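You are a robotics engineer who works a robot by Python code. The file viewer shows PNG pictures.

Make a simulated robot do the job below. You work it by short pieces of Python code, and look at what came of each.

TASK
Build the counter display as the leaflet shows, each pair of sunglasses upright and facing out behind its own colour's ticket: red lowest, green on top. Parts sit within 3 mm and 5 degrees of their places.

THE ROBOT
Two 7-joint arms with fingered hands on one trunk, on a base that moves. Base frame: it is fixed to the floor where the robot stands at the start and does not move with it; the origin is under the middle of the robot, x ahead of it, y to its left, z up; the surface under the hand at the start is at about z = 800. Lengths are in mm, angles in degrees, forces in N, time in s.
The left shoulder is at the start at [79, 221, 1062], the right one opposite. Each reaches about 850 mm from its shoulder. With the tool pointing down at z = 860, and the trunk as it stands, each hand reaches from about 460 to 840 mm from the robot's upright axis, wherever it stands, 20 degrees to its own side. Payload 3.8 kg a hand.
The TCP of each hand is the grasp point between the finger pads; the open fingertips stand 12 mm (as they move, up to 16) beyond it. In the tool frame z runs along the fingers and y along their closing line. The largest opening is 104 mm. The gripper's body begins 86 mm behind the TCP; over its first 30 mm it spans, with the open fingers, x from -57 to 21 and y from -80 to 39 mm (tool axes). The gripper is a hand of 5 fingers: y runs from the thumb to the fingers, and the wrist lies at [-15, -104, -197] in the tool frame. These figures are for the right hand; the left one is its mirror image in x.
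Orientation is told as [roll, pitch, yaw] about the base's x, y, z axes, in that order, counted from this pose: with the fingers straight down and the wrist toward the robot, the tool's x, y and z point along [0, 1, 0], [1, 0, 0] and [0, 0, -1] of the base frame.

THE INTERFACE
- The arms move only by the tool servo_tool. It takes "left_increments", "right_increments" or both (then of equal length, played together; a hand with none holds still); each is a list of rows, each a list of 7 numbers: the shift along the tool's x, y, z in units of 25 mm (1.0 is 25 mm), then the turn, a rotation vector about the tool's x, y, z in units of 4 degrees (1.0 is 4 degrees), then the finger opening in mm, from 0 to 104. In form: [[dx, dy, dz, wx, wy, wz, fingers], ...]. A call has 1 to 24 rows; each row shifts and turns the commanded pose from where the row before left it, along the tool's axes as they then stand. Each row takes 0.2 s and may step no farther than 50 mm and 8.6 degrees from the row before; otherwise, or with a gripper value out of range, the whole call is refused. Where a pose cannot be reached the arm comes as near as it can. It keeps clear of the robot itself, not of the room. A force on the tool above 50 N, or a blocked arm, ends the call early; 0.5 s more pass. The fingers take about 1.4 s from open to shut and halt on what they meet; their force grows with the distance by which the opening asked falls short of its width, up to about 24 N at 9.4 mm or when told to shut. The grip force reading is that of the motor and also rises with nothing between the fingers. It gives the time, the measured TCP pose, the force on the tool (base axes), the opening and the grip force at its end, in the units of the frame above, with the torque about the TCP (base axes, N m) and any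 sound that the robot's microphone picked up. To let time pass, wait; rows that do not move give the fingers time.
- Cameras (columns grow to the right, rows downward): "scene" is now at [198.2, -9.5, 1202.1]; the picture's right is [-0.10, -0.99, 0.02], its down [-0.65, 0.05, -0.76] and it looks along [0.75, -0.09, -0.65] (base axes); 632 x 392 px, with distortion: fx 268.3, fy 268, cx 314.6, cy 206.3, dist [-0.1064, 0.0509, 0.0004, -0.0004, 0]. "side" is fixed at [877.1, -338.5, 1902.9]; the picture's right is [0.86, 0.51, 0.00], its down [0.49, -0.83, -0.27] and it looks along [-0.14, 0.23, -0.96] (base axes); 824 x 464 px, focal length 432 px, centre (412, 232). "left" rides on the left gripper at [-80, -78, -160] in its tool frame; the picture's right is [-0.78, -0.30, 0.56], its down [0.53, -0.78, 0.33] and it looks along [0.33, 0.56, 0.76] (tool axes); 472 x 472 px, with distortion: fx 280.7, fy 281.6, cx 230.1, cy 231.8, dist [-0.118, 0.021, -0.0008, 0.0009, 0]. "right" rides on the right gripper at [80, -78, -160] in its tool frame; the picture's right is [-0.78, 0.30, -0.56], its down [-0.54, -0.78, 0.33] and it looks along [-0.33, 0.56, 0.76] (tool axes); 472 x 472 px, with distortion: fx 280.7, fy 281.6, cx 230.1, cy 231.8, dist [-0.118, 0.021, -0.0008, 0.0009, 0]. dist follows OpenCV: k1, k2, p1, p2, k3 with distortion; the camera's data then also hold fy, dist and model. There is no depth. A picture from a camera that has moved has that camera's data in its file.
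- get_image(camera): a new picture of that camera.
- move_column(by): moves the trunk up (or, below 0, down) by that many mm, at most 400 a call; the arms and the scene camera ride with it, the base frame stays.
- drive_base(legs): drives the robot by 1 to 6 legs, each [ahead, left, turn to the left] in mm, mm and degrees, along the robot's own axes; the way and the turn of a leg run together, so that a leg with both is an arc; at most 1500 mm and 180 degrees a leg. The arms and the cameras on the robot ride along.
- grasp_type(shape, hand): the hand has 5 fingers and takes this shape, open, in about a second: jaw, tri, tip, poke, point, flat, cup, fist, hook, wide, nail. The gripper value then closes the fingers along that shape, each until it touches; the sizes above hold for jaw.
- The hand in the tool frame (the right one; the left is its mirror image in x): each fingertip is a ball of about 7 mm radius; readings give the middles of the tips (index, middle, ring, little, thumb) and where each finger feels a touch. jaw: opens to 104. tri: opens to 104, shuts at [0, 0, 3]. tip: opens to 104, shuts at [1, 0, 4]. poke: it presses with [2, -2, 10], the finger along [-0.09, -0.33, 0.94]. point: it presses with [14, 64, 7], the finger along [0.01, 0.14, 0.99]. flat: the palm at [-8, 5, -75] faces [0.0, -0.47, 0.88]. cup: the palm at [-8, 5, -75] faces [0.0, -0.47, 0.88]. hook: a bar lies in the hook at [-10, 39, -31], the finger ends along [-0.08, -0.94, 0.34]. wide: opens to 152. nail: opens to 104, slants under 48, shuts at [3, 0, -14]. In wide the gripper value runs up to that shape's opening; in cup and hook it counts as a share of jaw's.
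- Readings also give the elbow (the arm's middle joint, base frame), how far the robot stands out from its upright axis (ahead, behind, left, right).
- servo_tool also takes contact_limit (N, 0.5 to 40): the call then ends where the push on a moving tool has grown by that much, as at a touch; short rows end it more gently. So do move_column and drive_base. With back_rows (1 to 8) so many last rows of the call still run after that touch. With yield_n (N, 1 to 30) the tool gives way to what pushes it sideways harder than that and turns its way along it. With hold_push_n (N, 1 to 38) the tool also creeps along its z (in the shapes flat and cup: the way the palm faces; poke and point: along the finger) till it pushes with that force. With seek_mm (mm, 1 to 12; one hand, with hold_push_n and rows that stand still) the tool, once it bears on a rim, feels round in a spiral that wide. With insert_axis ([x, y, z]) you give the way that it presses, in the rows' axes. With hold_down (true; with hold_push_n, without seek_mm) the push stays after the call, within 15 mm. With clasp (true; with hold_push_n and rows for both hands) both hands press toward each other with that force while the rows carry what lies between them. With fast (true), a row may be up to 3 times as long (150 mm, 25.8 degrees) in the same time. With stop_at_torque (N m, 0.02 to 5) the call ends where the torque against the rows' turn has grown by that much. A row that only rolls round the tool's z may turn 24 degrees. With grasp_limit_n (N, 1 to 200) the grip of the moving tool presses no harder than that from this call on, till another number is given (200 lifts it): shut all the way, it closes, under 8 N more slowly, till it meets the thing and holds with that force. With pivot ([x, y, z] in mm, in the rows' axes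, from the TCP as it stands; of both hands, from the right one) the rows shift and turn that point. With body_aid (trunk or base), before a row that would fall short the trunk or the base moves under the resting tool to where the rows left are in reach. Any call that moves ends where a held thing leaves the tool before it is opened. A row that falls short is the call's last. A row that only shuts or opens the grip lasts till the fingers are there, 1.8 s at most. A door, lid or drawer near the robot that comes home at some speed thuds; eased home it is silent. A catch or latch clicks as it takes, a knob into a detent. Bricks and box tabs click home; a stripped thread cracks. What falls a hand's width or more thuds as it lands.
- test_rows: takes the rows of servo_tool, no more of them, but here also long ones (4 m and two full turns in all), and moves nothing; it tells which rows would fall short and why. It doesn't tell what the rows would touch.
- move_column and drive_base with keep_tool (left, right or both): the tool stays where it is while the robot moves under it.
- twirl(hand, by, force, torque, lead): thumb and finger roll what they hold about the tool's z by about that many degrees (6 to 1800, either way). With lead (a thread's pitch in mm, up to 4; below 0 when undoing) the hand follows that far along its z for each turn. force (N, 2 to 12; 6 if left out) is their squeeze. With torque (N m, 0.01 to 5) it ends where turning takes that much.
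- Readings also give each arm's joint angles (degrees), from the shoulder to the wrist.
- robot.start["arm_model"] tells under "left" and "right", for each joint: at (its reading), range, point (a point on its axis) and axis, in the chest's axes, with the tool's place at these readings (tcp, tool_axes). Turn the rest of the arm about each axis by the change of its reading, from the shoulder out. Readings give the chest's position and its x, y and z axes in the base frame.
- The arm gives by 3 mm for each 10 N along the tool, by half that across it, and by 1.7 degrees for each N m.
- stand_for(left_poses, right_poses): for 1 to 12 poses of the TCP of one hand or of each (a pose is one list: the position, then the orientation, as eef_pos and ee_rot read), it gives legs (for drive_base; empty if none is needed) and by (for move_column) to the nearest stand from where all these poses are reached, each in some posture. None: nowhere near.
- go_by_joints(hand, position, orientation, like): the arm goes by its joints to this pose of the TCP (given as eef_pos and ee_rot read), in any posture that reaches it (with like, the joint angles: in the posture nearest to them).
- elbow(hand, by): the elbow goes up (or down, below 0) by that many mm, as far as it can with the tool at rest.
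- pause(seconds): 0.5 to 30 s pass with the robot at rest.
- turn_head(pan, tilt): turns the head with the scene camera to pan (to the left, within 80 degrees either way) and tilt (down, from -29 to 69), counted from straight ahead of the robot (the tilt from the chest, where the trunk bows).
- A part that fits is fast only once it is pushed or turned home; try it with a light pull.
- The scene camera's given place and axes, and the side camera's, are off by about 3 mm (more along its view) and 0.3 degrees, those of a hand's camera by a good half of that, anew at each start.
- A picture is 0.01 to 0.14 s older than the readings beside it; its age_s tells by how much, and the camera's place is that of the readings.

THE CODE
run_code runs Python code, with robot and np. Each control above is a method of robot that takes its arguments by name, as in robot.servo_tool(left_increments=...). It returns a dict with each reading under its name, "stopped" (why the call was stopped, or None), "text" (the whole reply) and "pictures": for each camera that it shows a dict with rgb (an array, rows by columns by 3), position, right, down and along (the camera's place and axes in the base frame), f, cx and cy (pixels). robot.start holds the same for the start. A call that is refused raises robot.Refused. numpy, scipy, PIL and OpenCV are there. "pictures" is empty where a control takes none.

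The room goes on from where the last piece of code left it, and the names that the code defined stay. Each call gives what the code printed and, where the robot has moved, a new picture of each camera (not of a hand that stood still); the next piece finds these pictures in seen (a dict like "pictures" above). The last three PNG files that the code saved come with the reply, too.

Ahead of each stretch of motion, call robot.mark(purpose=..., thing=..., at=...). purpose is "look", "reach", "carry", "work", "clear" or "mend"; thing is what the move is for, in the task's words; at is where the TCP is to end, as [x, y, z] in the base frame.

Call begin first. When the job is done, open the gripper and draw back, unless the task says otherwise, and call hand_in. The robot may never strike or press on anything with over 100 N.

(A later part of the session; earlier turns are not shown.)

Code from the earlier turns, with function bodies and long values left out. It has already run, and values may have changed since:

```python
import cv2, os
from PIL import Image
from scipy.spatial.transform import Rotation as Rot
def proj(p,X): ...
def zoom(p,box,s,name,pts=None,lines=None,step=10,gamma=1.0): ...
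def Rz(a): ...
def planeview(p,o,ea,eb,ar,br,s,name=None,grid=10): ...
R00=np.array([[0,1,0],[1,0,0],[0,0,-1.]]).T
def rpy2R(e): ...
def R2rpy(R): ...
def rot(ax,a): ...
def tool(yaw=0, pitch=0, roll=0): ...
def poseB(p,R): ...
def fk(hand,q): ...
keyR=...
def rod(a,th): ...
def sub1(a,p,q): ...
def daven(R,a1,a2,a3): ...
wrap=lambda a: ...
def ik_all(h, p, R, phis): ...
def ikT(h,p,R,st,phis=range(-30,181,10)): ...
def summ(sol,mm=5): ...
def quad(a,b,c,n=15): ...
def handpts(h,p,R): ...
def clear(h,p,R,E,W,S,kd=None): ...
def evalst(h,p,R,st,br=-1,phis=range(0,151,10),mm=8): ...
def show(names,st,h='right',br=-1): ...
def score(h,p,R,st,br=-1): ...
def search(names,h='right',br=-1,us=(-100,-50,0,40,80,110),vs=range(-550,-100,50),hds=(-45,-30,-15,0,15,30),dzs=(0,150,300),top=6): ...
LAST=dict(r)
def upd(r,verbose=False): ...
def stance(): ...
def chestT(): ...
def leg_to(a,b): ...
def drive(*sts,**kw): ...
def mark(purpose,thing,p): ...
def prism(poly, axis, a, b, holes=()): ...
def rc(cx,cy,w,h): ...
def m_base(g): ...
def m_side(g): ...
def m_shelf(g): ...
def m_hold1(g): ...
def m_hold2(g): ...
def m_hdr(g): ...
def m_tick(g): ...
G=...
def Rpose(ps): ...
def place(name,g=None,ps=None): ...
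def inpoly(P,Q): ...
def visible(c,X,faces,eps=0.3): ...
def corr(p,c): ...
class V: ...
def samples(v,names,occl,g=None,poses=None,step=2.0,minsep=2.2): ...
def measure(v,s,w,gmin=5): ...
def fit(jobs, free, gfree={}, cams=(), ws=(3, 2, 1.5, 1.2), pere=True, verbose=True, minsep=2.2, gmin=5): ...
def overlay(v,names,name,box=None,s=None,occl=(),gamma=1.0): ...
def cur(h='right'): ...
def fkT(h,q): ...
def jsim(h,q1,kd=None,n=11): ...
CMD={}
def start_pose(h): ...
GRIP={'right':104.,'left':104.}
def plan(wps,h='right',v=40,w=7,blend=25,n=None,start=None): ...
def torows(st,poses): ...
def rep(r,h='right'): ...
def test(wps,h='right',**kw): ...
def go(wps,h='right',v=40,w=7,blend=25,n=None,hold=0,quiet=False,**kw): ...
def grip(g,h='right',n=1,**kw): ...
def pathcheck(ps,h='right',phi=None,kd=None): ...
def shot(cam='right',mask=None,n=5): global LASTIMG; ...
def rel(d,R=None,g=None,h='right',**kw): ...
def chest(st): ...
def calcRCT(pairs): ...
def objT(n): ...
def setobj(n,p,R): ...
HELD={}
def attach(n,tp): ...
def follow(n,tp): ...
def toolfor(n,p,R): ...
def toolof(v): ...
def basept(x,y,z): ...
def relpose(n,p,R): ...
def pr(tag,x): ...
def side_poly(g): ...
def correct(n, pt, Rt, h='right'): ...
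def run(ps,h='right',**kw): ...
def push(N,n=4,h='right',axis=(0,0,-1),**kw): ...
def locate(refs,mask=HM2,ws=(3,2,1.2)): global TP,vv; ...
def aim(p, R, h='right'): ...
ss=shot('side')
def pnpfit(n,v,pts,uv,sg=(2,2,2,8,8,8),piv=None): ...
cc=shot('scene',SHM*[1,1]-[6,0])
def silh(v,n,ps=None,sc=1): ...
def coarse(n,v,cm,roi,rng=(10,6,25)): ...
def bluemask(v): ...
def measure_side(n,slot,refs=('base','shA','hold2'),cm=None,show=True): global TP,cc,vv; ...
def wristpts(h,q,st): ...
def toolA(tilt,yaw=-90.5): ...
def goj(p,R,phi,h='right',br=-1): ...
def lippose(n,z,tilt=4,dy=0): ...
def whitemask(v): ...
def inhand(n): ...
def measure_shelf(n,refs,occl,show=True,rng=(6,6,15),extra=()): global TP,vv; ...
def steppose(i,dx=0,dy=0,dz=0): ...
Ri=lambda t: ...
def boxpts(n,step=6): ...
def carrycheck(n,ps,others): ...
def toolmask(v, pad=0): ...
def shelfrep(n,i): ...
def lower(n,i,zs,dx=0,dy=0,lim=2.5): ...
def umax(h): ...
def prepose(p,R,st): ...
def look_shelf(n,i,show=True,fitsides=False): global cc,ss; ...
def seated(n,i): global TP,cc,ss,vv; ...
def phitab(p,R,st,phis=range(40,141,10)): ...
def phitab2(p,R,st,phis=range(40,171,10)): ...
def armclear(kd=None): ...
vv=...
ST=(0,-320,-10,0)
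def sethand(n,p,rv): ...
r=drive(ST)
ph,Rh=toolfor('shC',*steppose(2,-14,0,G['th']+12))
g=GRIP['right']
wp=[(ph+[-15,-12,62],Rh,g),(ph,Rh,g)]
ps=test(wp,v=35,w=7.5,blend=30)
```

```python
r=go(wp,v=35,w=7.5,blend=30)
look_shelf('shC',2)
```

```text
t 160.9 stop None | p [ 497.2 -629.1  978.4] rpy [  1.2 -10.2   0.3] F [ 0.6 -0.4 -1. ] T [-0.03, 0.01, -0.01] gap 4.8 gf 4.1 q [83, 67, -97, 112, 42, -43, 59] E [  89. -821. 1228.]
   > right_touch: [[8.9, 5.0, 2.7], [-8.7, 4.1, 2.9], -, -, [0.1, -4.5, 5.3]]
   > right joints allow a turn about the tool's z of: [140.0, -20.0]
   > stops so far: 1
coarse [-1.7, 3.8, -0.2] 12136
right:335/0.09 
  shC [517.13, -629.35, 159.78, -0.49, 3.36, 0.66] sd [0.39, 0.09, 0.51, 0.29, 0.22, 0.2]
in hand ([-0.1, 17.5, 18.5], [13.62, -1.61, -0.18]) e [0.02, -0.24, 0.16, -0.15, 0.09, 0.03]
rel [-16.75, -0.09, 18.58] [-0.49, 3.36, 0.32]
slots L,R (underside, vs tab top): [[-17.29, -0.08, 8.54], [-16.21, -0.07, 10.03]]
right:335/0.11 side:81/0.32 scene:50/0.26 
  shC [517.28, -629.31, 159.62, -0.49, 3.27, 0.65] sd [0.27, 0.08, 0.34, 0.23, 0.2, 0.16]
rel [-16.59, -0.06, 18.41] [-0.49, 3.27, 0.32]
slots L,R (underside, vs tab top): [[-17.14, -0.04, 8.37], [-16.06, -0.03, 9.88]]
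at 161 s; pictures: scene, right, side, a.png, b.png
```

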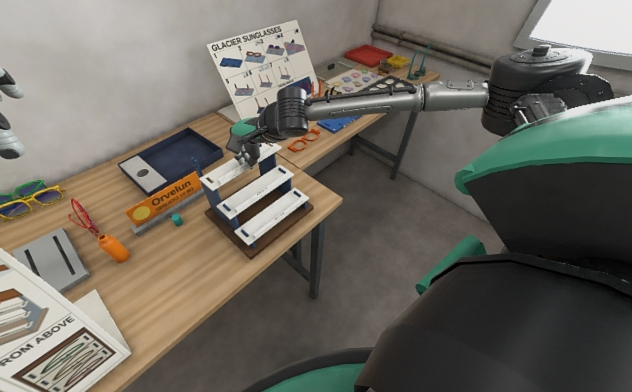

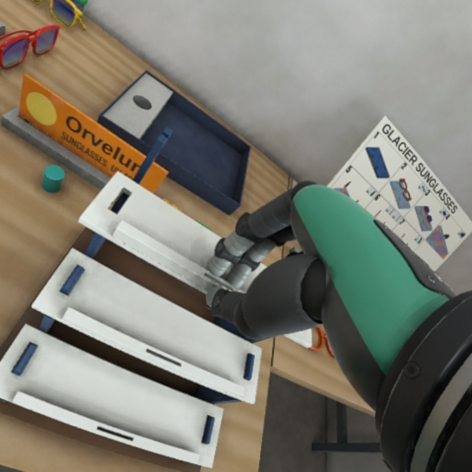

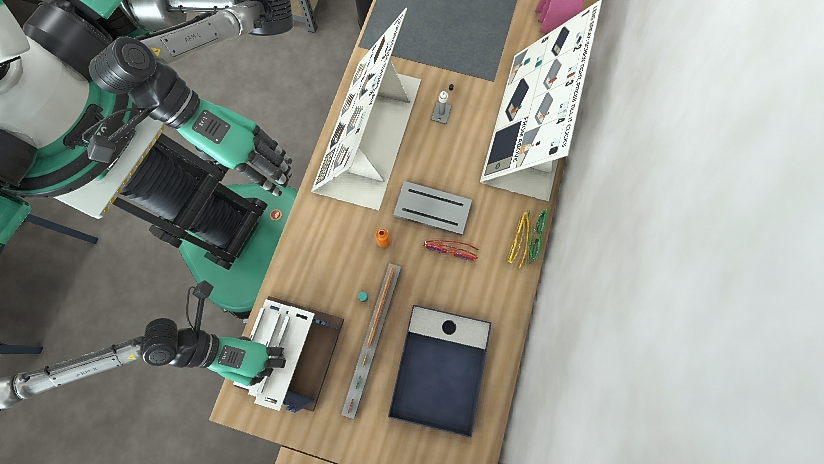

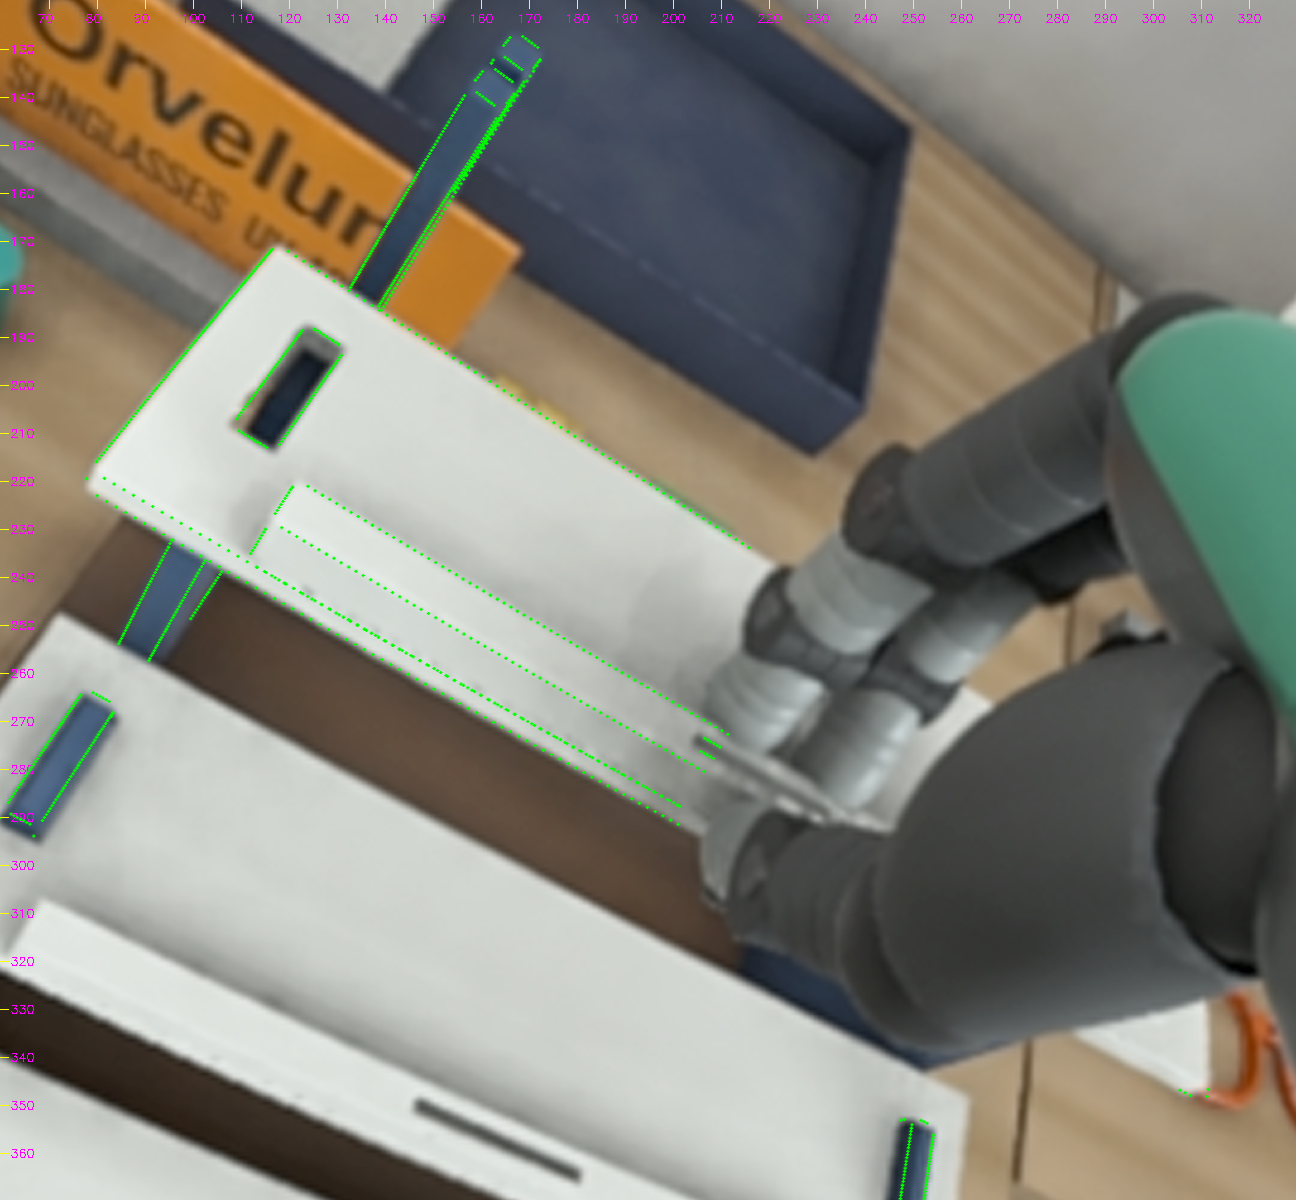

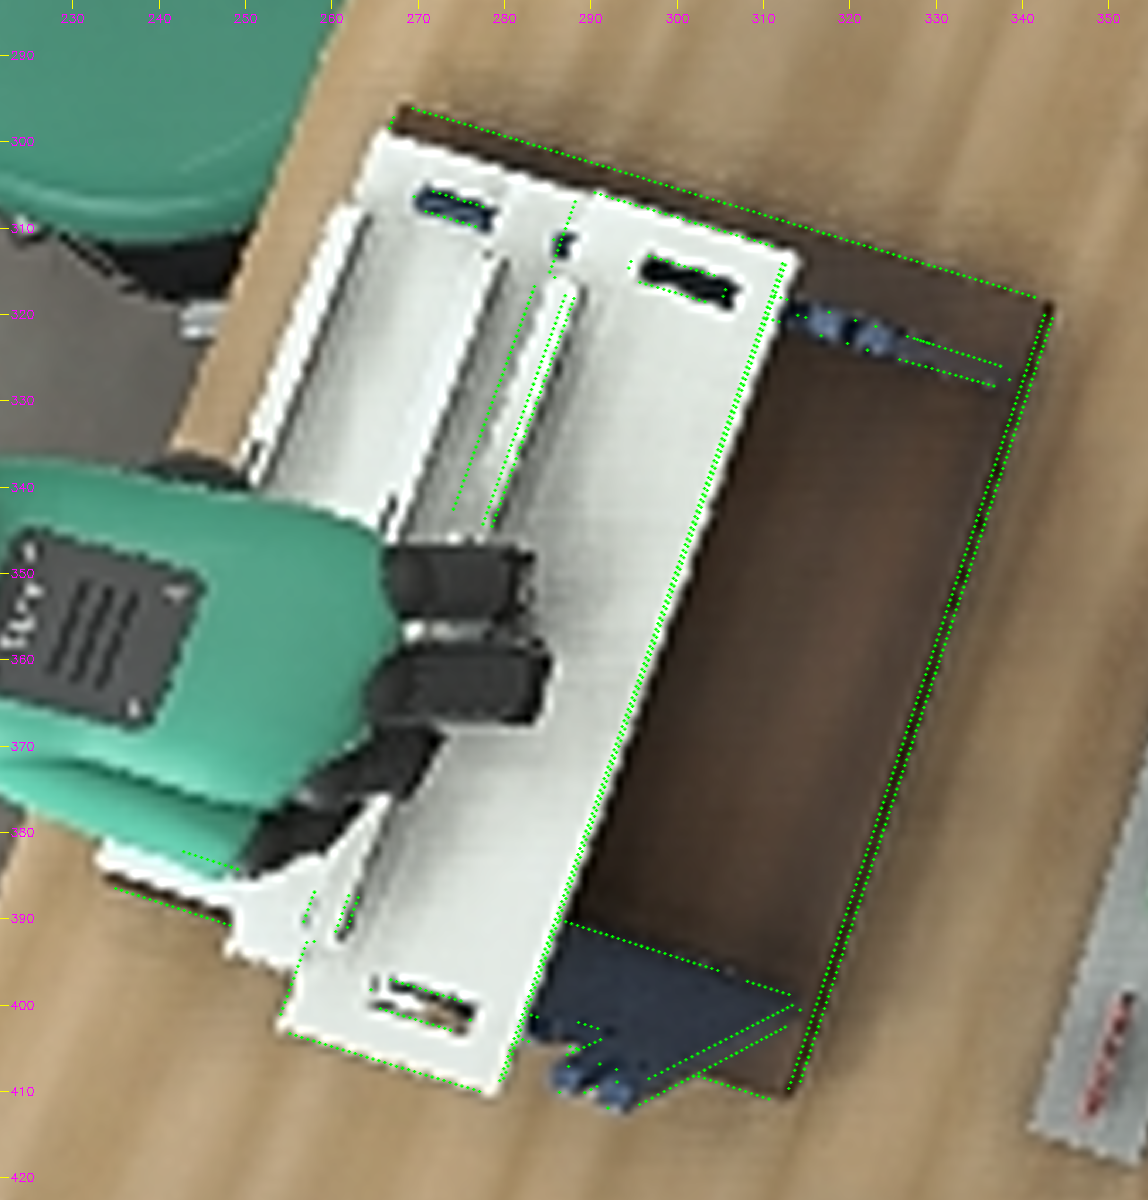

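```python
b,B=steppose(2,-1.5,-0.3,G['th']+3)
pa,Ra=correct('shC',b,B@rot([0,1,0],1))
r=go([(pa,Ra,GRIP['right'])],v=5,contact_limit=4)
look_shelf('shC',2)
```

```text
t 162.4 stop None | p [ 512.8 -630.3  969.9] rpy [  1.4 -12.2   0.3] F [ 0.1 -0.6 -0.1] T [-0.07, 0.02, -0.01] gap 4.6 gf 5.9 q [82, 65, -96, 109, 38, -41, 61] E [  96. -815. 1225.]
   > right_touch: [[8.8, 4.2, 3.9], [-8.4, 5.1, 5.4], -, -, [0.2, -3.6, 4.8]]
   > right joints allow a turn about the tool's z of: [140.0, -20.0]
   > stops so far: 1
coarse [1.0, 5.3, -1.0] 11256
right:355/0.10 
  shC [531.58, -629.0, 150.67, 2.82, 6.71, 0.94] sd [0.44, 0.1, 0.53, 0.28, 0.19, 0.23]
in hand ([0.6, 15.6, 21.4], [19.01, 1.44, 0.08]) e [0.65, 0.6, -0.53, -0.05, 0.07, 0.02]
rel [-2.29, 0.17, 9.47] [2.82, 6.71, 0.61]
slots L,R (underside, vs tab top): [[-2.74, 0.1, 4.27], [-1.89, 0.31, -4.32]]
right:357/0.14 side:150/0.17 scene:33/0.13 
  shC [533.22, -628.76, 148.81, 2.82, 6.14, 0.92] sd [0.15, 0.08, 0.2, 0.18, 0.15, 0.14]
rel [-0.65, 0.4, 7.61] [2.82, 6.14, 0.59]
slots L,R (underside, vs tab top): [[-1.11, 0.33, 2.44], [-0.24, 0.54, -6.15]]
at 162 s; pictures: scene, right, side, a.png, b.png
```

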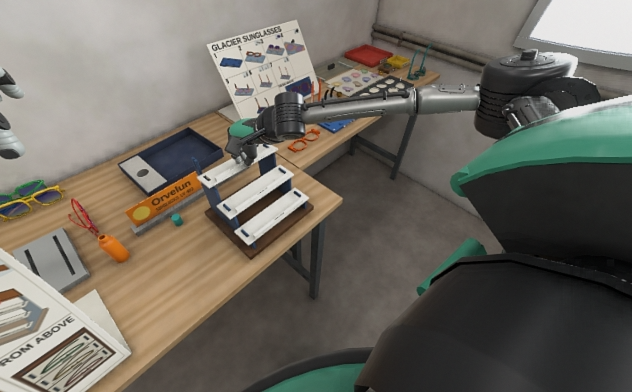

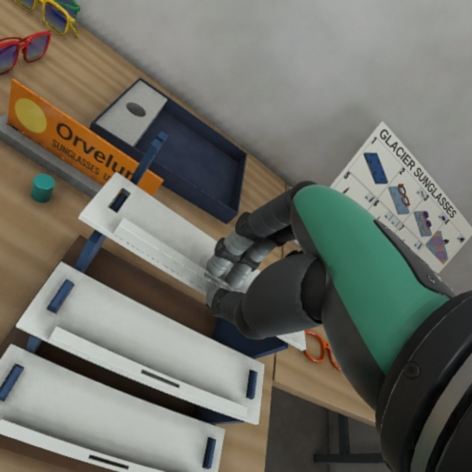

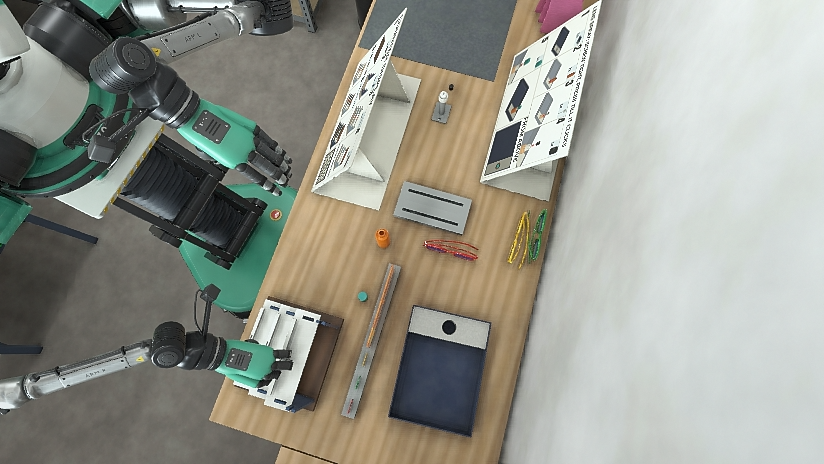

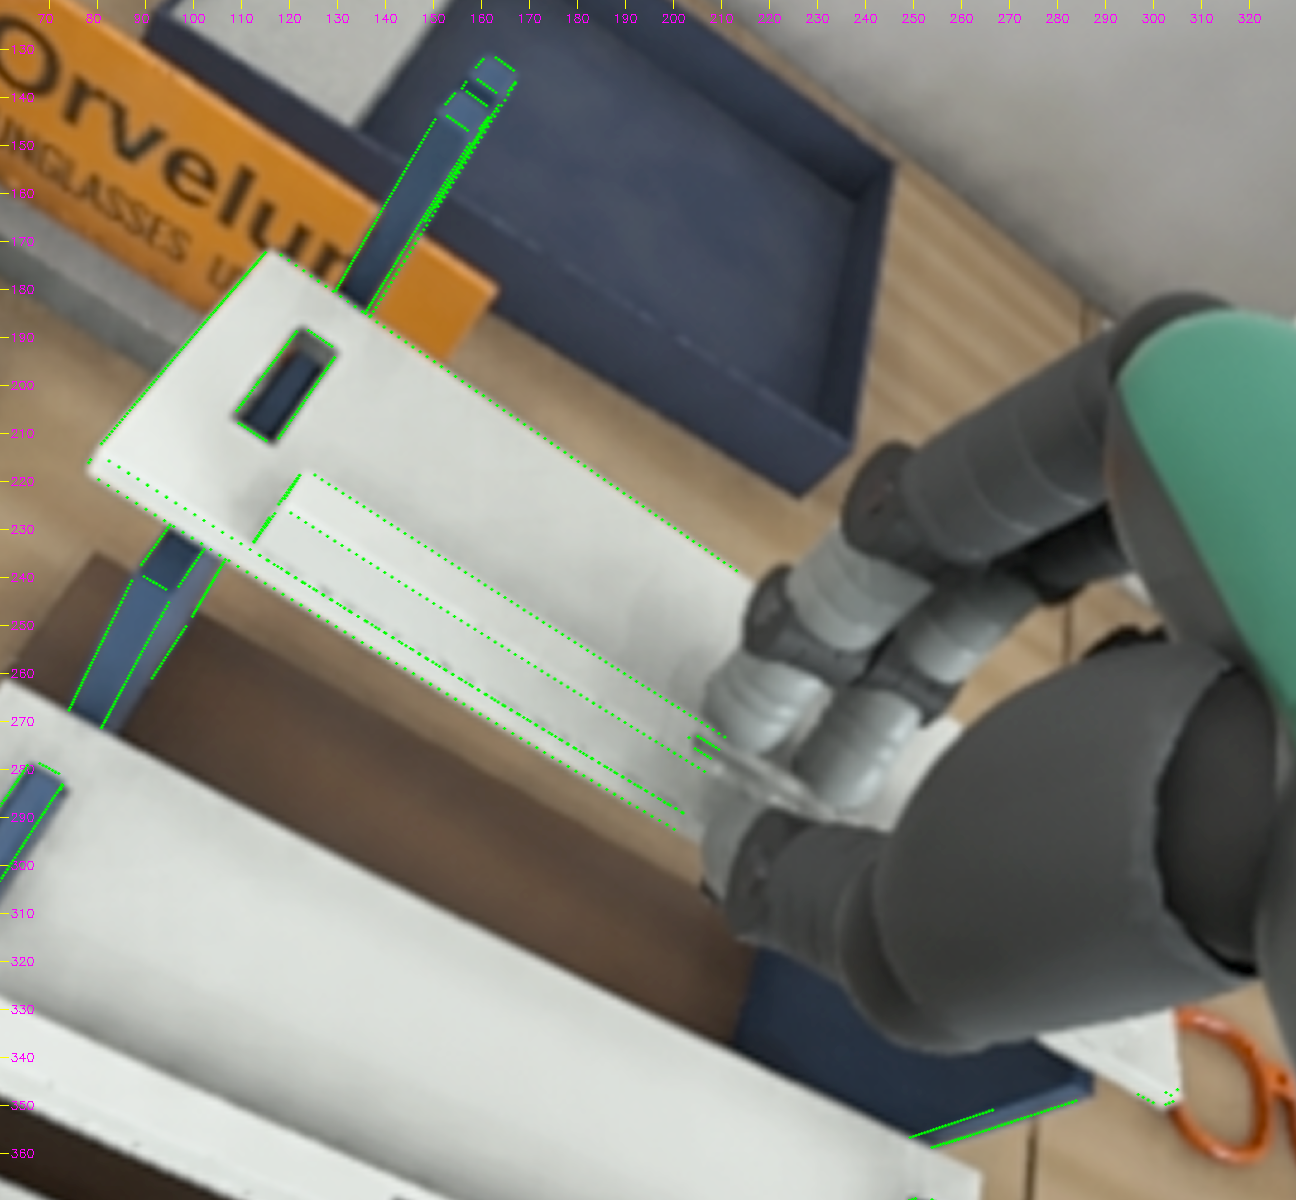

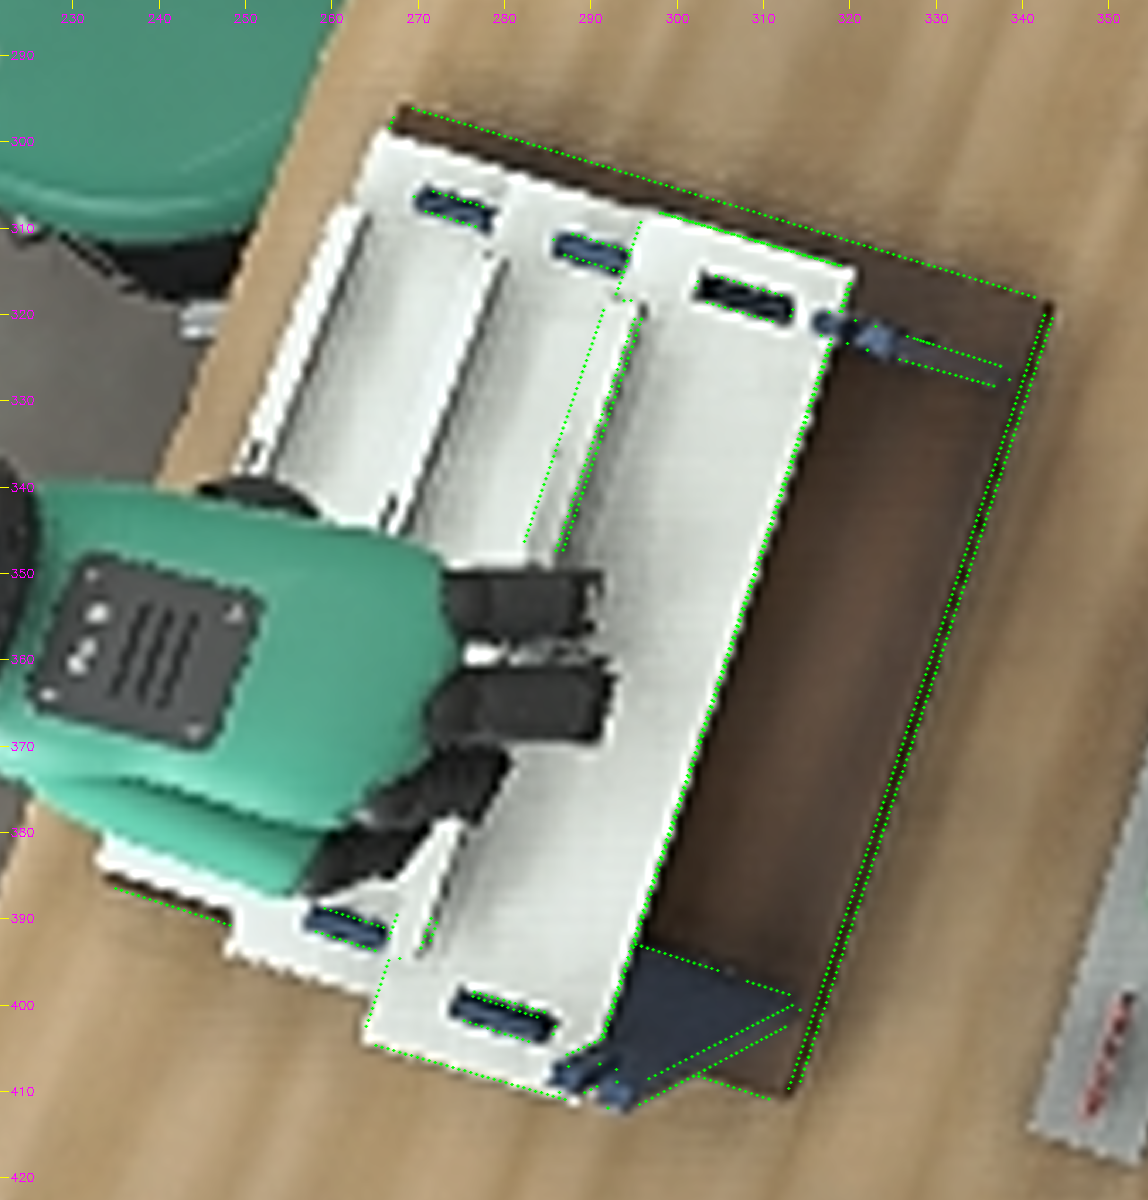

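```python
Lp=np.array([-G['hD']/2+G['lt']/2,0,11.5]); q,S=objT('shC'); L0=q+S@Lp
p0,R0=start_pose('right'); ps=[]
for z,dx,yw,rl in [(7.6,0.5,-0.8,-0.5),(6.5,0.6,-1.3,-1),(5,0.4,-1.3,-1.4),(3.5,0.2,-1.0,-1.4),(2,0,-0.7,-1.4),(0.5,0,-0.6,-1.4),(-1,0,-0.6,-1.4),(-2.5,0,-0.6,-1.4)]:
    b,B=steppose(2,dx,0,z); d=b+B@Lp-L0
    if z>7: d=d*[0.3,0.5,0.3]+[0.7,0,0]
    ps.append((p0+d,Rz(yw)@rot([1,0,0],rl)@R0,GRIP['right'])); print(d)
mark('work','top shelf',keyR['top'][0])
```

```text
[ 0.6  0.2 -0.7]
[-0.1  0.4 -3.5]
[-0.3  0.4 -5. ]
[-0.5  0.4 -6.5]
[-0.7  0.4 -8. ]
[-0.7  0.4 -9.5]
[ -0.7   0.4 -11. ]
[ -0.7   0.4 -12.5]
at 162 s; pictures: none, as the robot has not moved
```

```python
r=run(ps,contact_limit=4)
look_shelf('shC',2)
```

```text
t 164.5 stop None | p [ 512.  -630.2  959.8] rpy [  0.3 -12.7  -0.4] F [-0.6 -0.5  2. ] T [0.06, -0.0, -0.02] gap 3.8 gf 1.8 q [82, 64, -99, 109, 34, -41, 65] E [ 100. -816. 1222.]
   > right_touch: [[8.2, 3.8, 4.1], [-9.3, 4.2, 4.3], -, -, [0.1, -3.6, 4.6]]
   > right joints allow a turn about the tool's z of: [140.0, -20.0]
   > stops so far: 1
coarse [-1.7, -4.2, 0.2] 11121
right:331/0.09 
  shC [533.25, -629.12, 142.29, 0.33, 0.02, 0.47] sd [0.37, 0.09, 0.43, 0.26, 0.19, 0.18]
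in hand ([0.6, 18.0, 20.4], [12.65, 0.12, -0.76]) e [-0.16, 0.16, -1.09, -0.09, -0.0, 0.02]
rel [-0.62, 0.05, 1.09] [0.33, 0.02, 0.13]
slots L,R (underside, vs tab top): [[-0.83, 0.05, -7.49], [-0.41, 0.05, -8.51]]
right:337/0.11 side:49/0.20 scene:30/0.10 
  shC [533.46, -629.1, 142.07, 0.32, -0.06, 0.47] sd [0.27, 0.08, 0.33, 0.22, 0.18, 0.15]
rel [-0.41, 0.06, 0.87] [0.32, -0.06, 0.14]
slots L,R (underside, vs tab top): [[-0.62, 0.07, -7.72], [-0.2, 0.07, -8.71]]
at 164 s; pictures: scene, right, side, a.png, b.png
```

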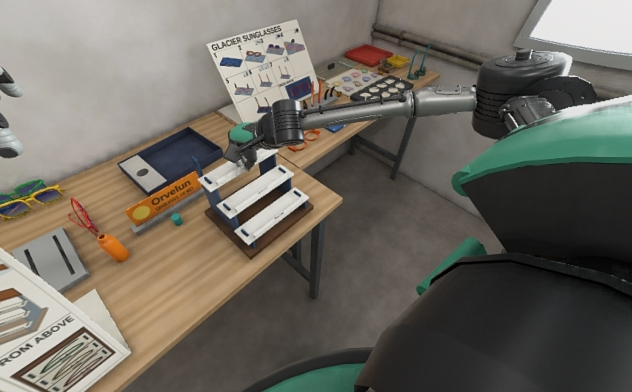

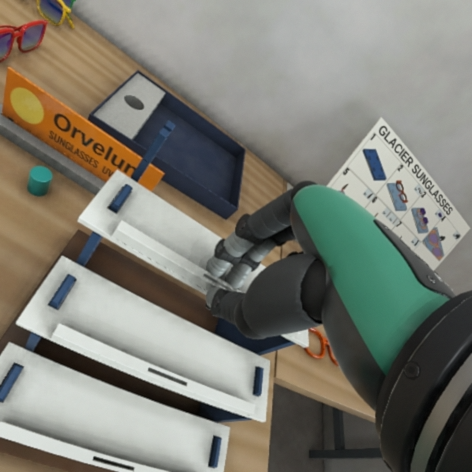

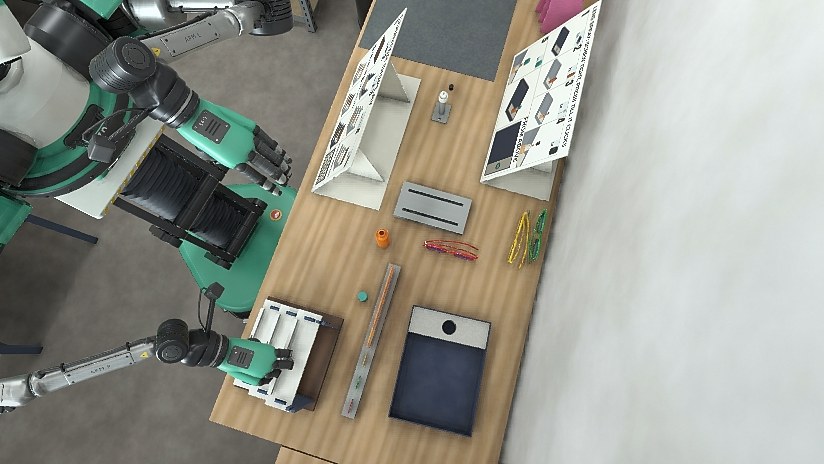

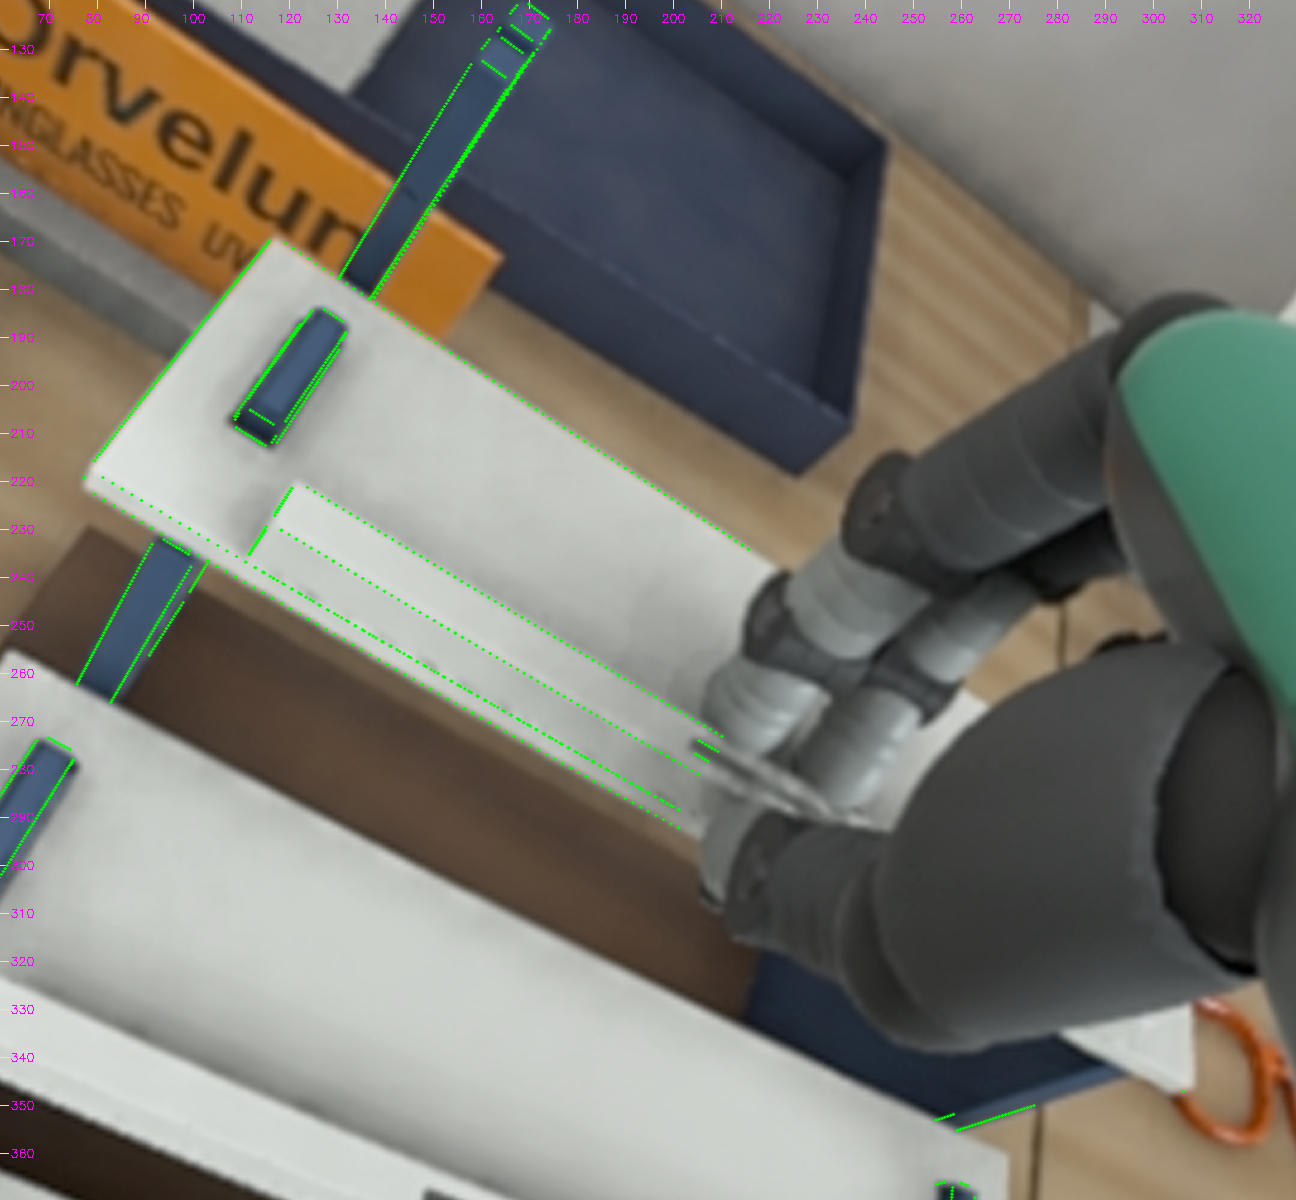

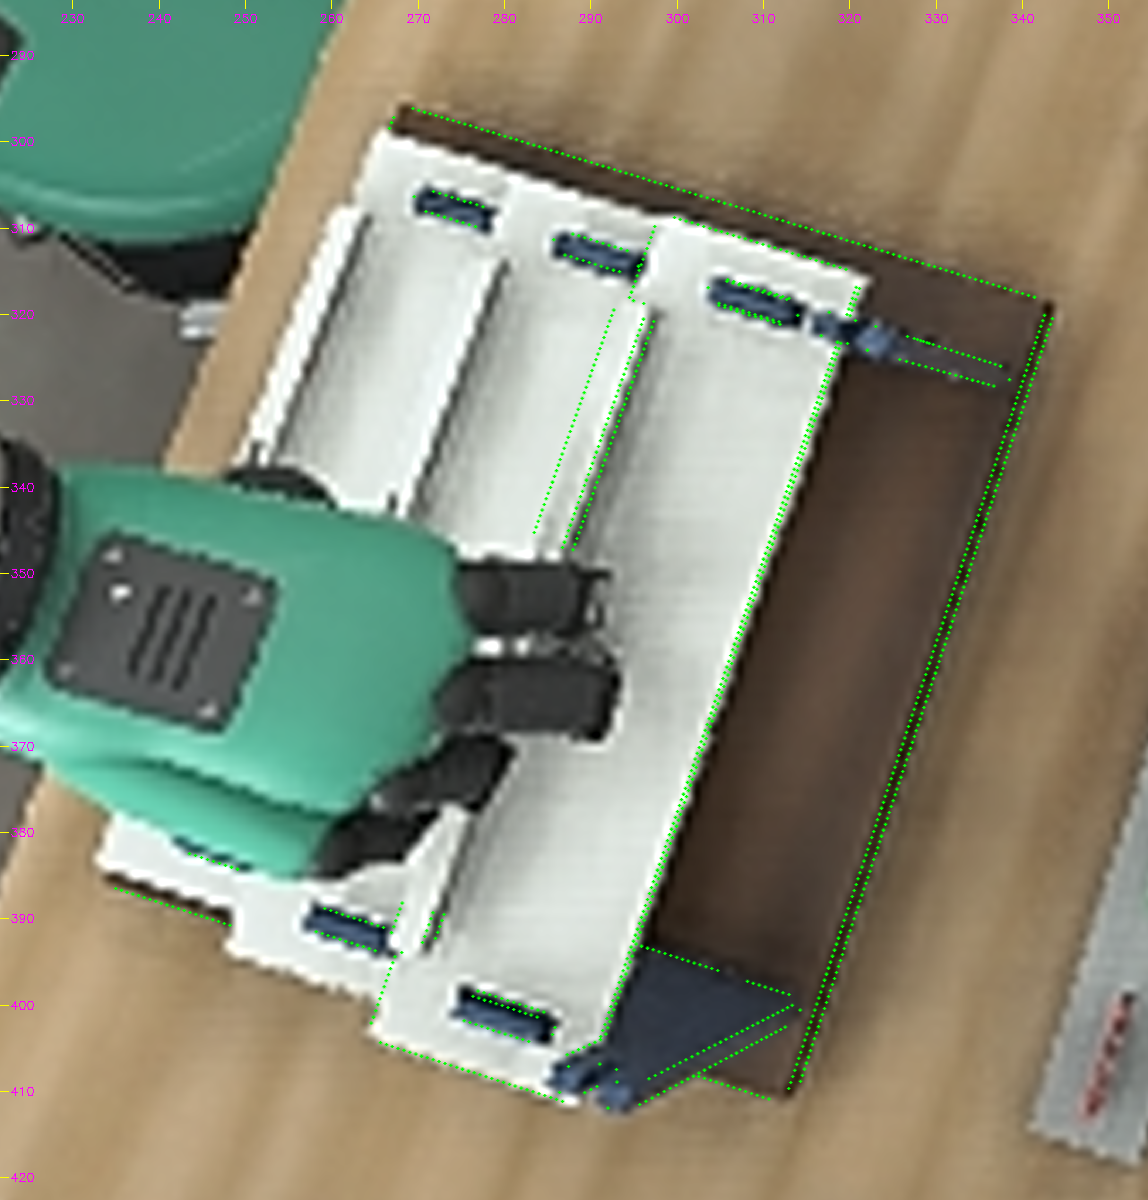

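```python
r=push(4,3)
mark('clear','top shelf',cur()[0]+[0,0,80])
r=grip(24)
seated('shC',2)
def drawsph(v,P,rr,name,box,s,gamma=0.6):
    c=v.c(); zoom(v.p,box,s,name,gamma=gamma); im=np.array(Image.open(name)); uv=proj(c,P)
    for q,X,r_ in zip(uv,P,rr):
        d=(X-c['position'])@c['along']; q=(q-[box[0]-.5,box[1]-.5])*s-.5
        cv2.circle(im,(int(q[0]),int(q[1])),int(r_/d*c['f']*s),(255,0,0),1,cv2.LINE_AA)
    Image.fromarray(im).save(name)
print(type(vv.c()), vv.c().keys() if hasattr(vv.c(),'keys') else '')
```

```text
t 165.6 stop None | p [ 511.  -629.2  959.1] rpy [  0.3 -12.7  -0.5] F [0.9 0.3 2.2] T [-0.03, -0.03, 0.01] gap 4.8 gf 4.5 q [82, 64, -99, 109, 34, -41, 65] E [ 102. -817. 1224.]
   > right_mean force: [0.14, 0.14, 2.79]
   > right_touch: [[8.9, 4.1, 2.9], [-8.3, 3.9, 2.6], -, -, [0.3, -4.2, 3.3]]
   > right joints allow a turn about the tool's z of: [140.0, -20.0]
   > stops so far: 1
t 167.0 stop None | p [ 512.4 -629.   957.5] rpy [  0.3 -12.6  -0.5] F [-0.5  0.  -0.5] T [-0.02, 0.01, 0.01] gap 22.5 gf 0.1 q [82, 64, -99, 109, 34, -41, 65] E [  99. -814. 1224.]
   > right_mean force: [-0.06, -0.09, 0.88]
   > right joints allow a turn about the tool's z of: [140.0, -20.0]
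   > stops so far: 1
   tips [[9.1, 18.2, 4.2], [-7.8, 18.8, 3.1], [-23.9, -7.7, -56.2], [-35.7, -8.0, -62.0], [0.4, -20.2, 2.6]]
right:432/0.12 side:47/0.17 scene:34/0.23 
  shC [533.49, -629.02, 141.79, 0.14, -0.17, 0.49] sd [0.25, 0.08, 0.29, 0.19, 0.16, 0.14]
rel [-0.38, 0.14, 0.59] [0.14, -0.17, 0.16]
slots L,R (underside, vs tab top): [[-0.62, 0.15, -8.28], [-0.13, 0.15, -8.71]]
<class 'dict'> dict_keys(['position', 'right', 'down', 'along', 'f', 'cx', 'cy', 'fy', 'dist', 'model', 'age_s', 'rgb'])
at 167 s; pictures: scene, right, side, a.png
```

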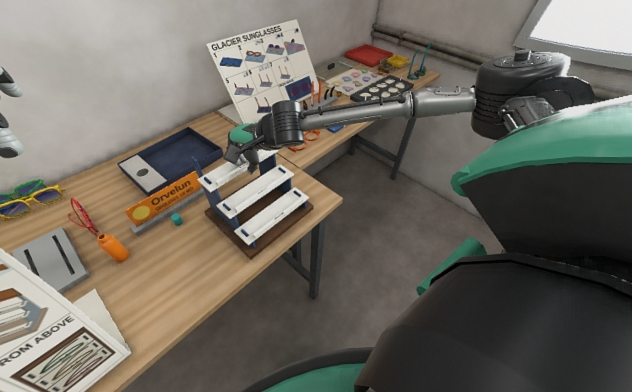

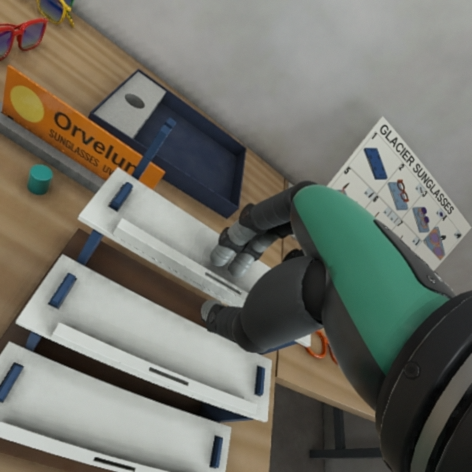

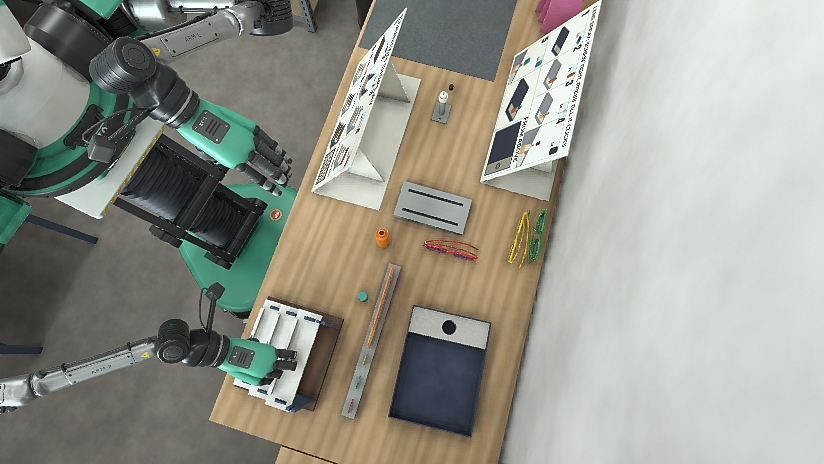

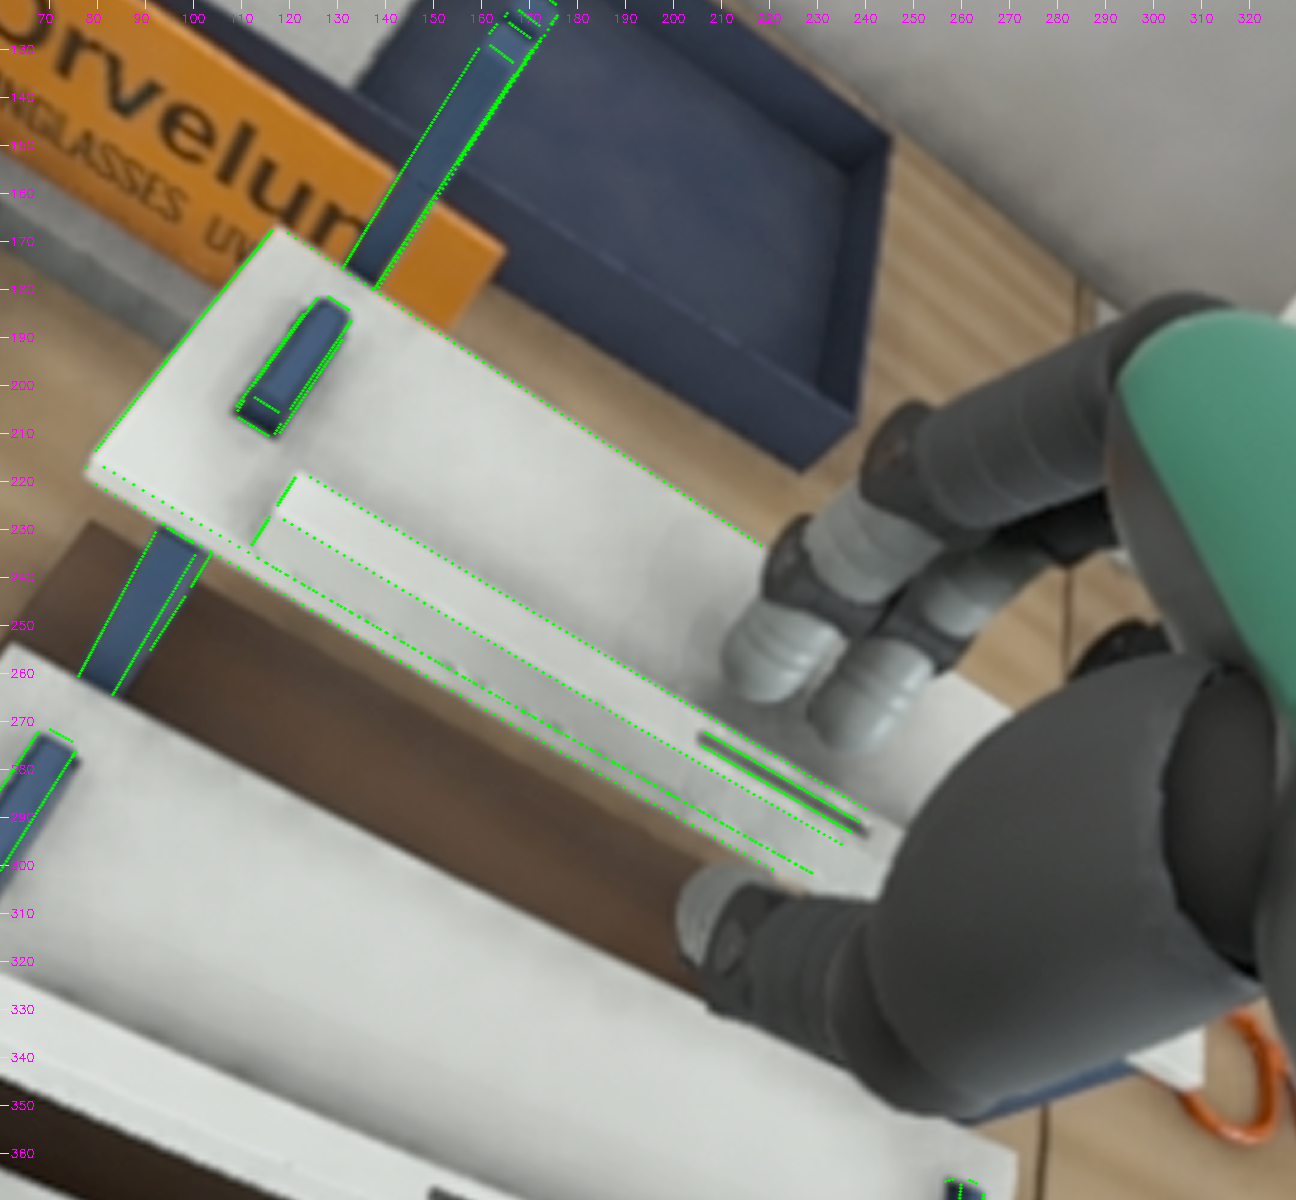

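```python
q=np.array(LAST['right_joint angles']); p,R,pts=fkT('right',q)
P,rr=handpts('right',*cur()); 
P=np.r_[P,np.linspace(pts[3],pts[5],10)]; rr=np.r_[rr,[70,55],[36]*8]
drawsph(cc,P,rr,'a.png',(190,70,400,200),6.5)
drawsph(ss,P,rr,'b.png',(100,270,330,420),6)
print(pts)
```

```text
[[  -0.4 -476.7 1254.3]
 [ -10.8 -544.9 1254.3]
 [  14.8 -628.5 1247.1]
 [ 101.  -814.3 1221.2]
 [ 197.4 -775.9 1187.5]
 [ 366.5 -643.6 1127.3]
 [ 408.4 -643.7 1091.5]]
at 167 s; pictures: a.png, b.png
```

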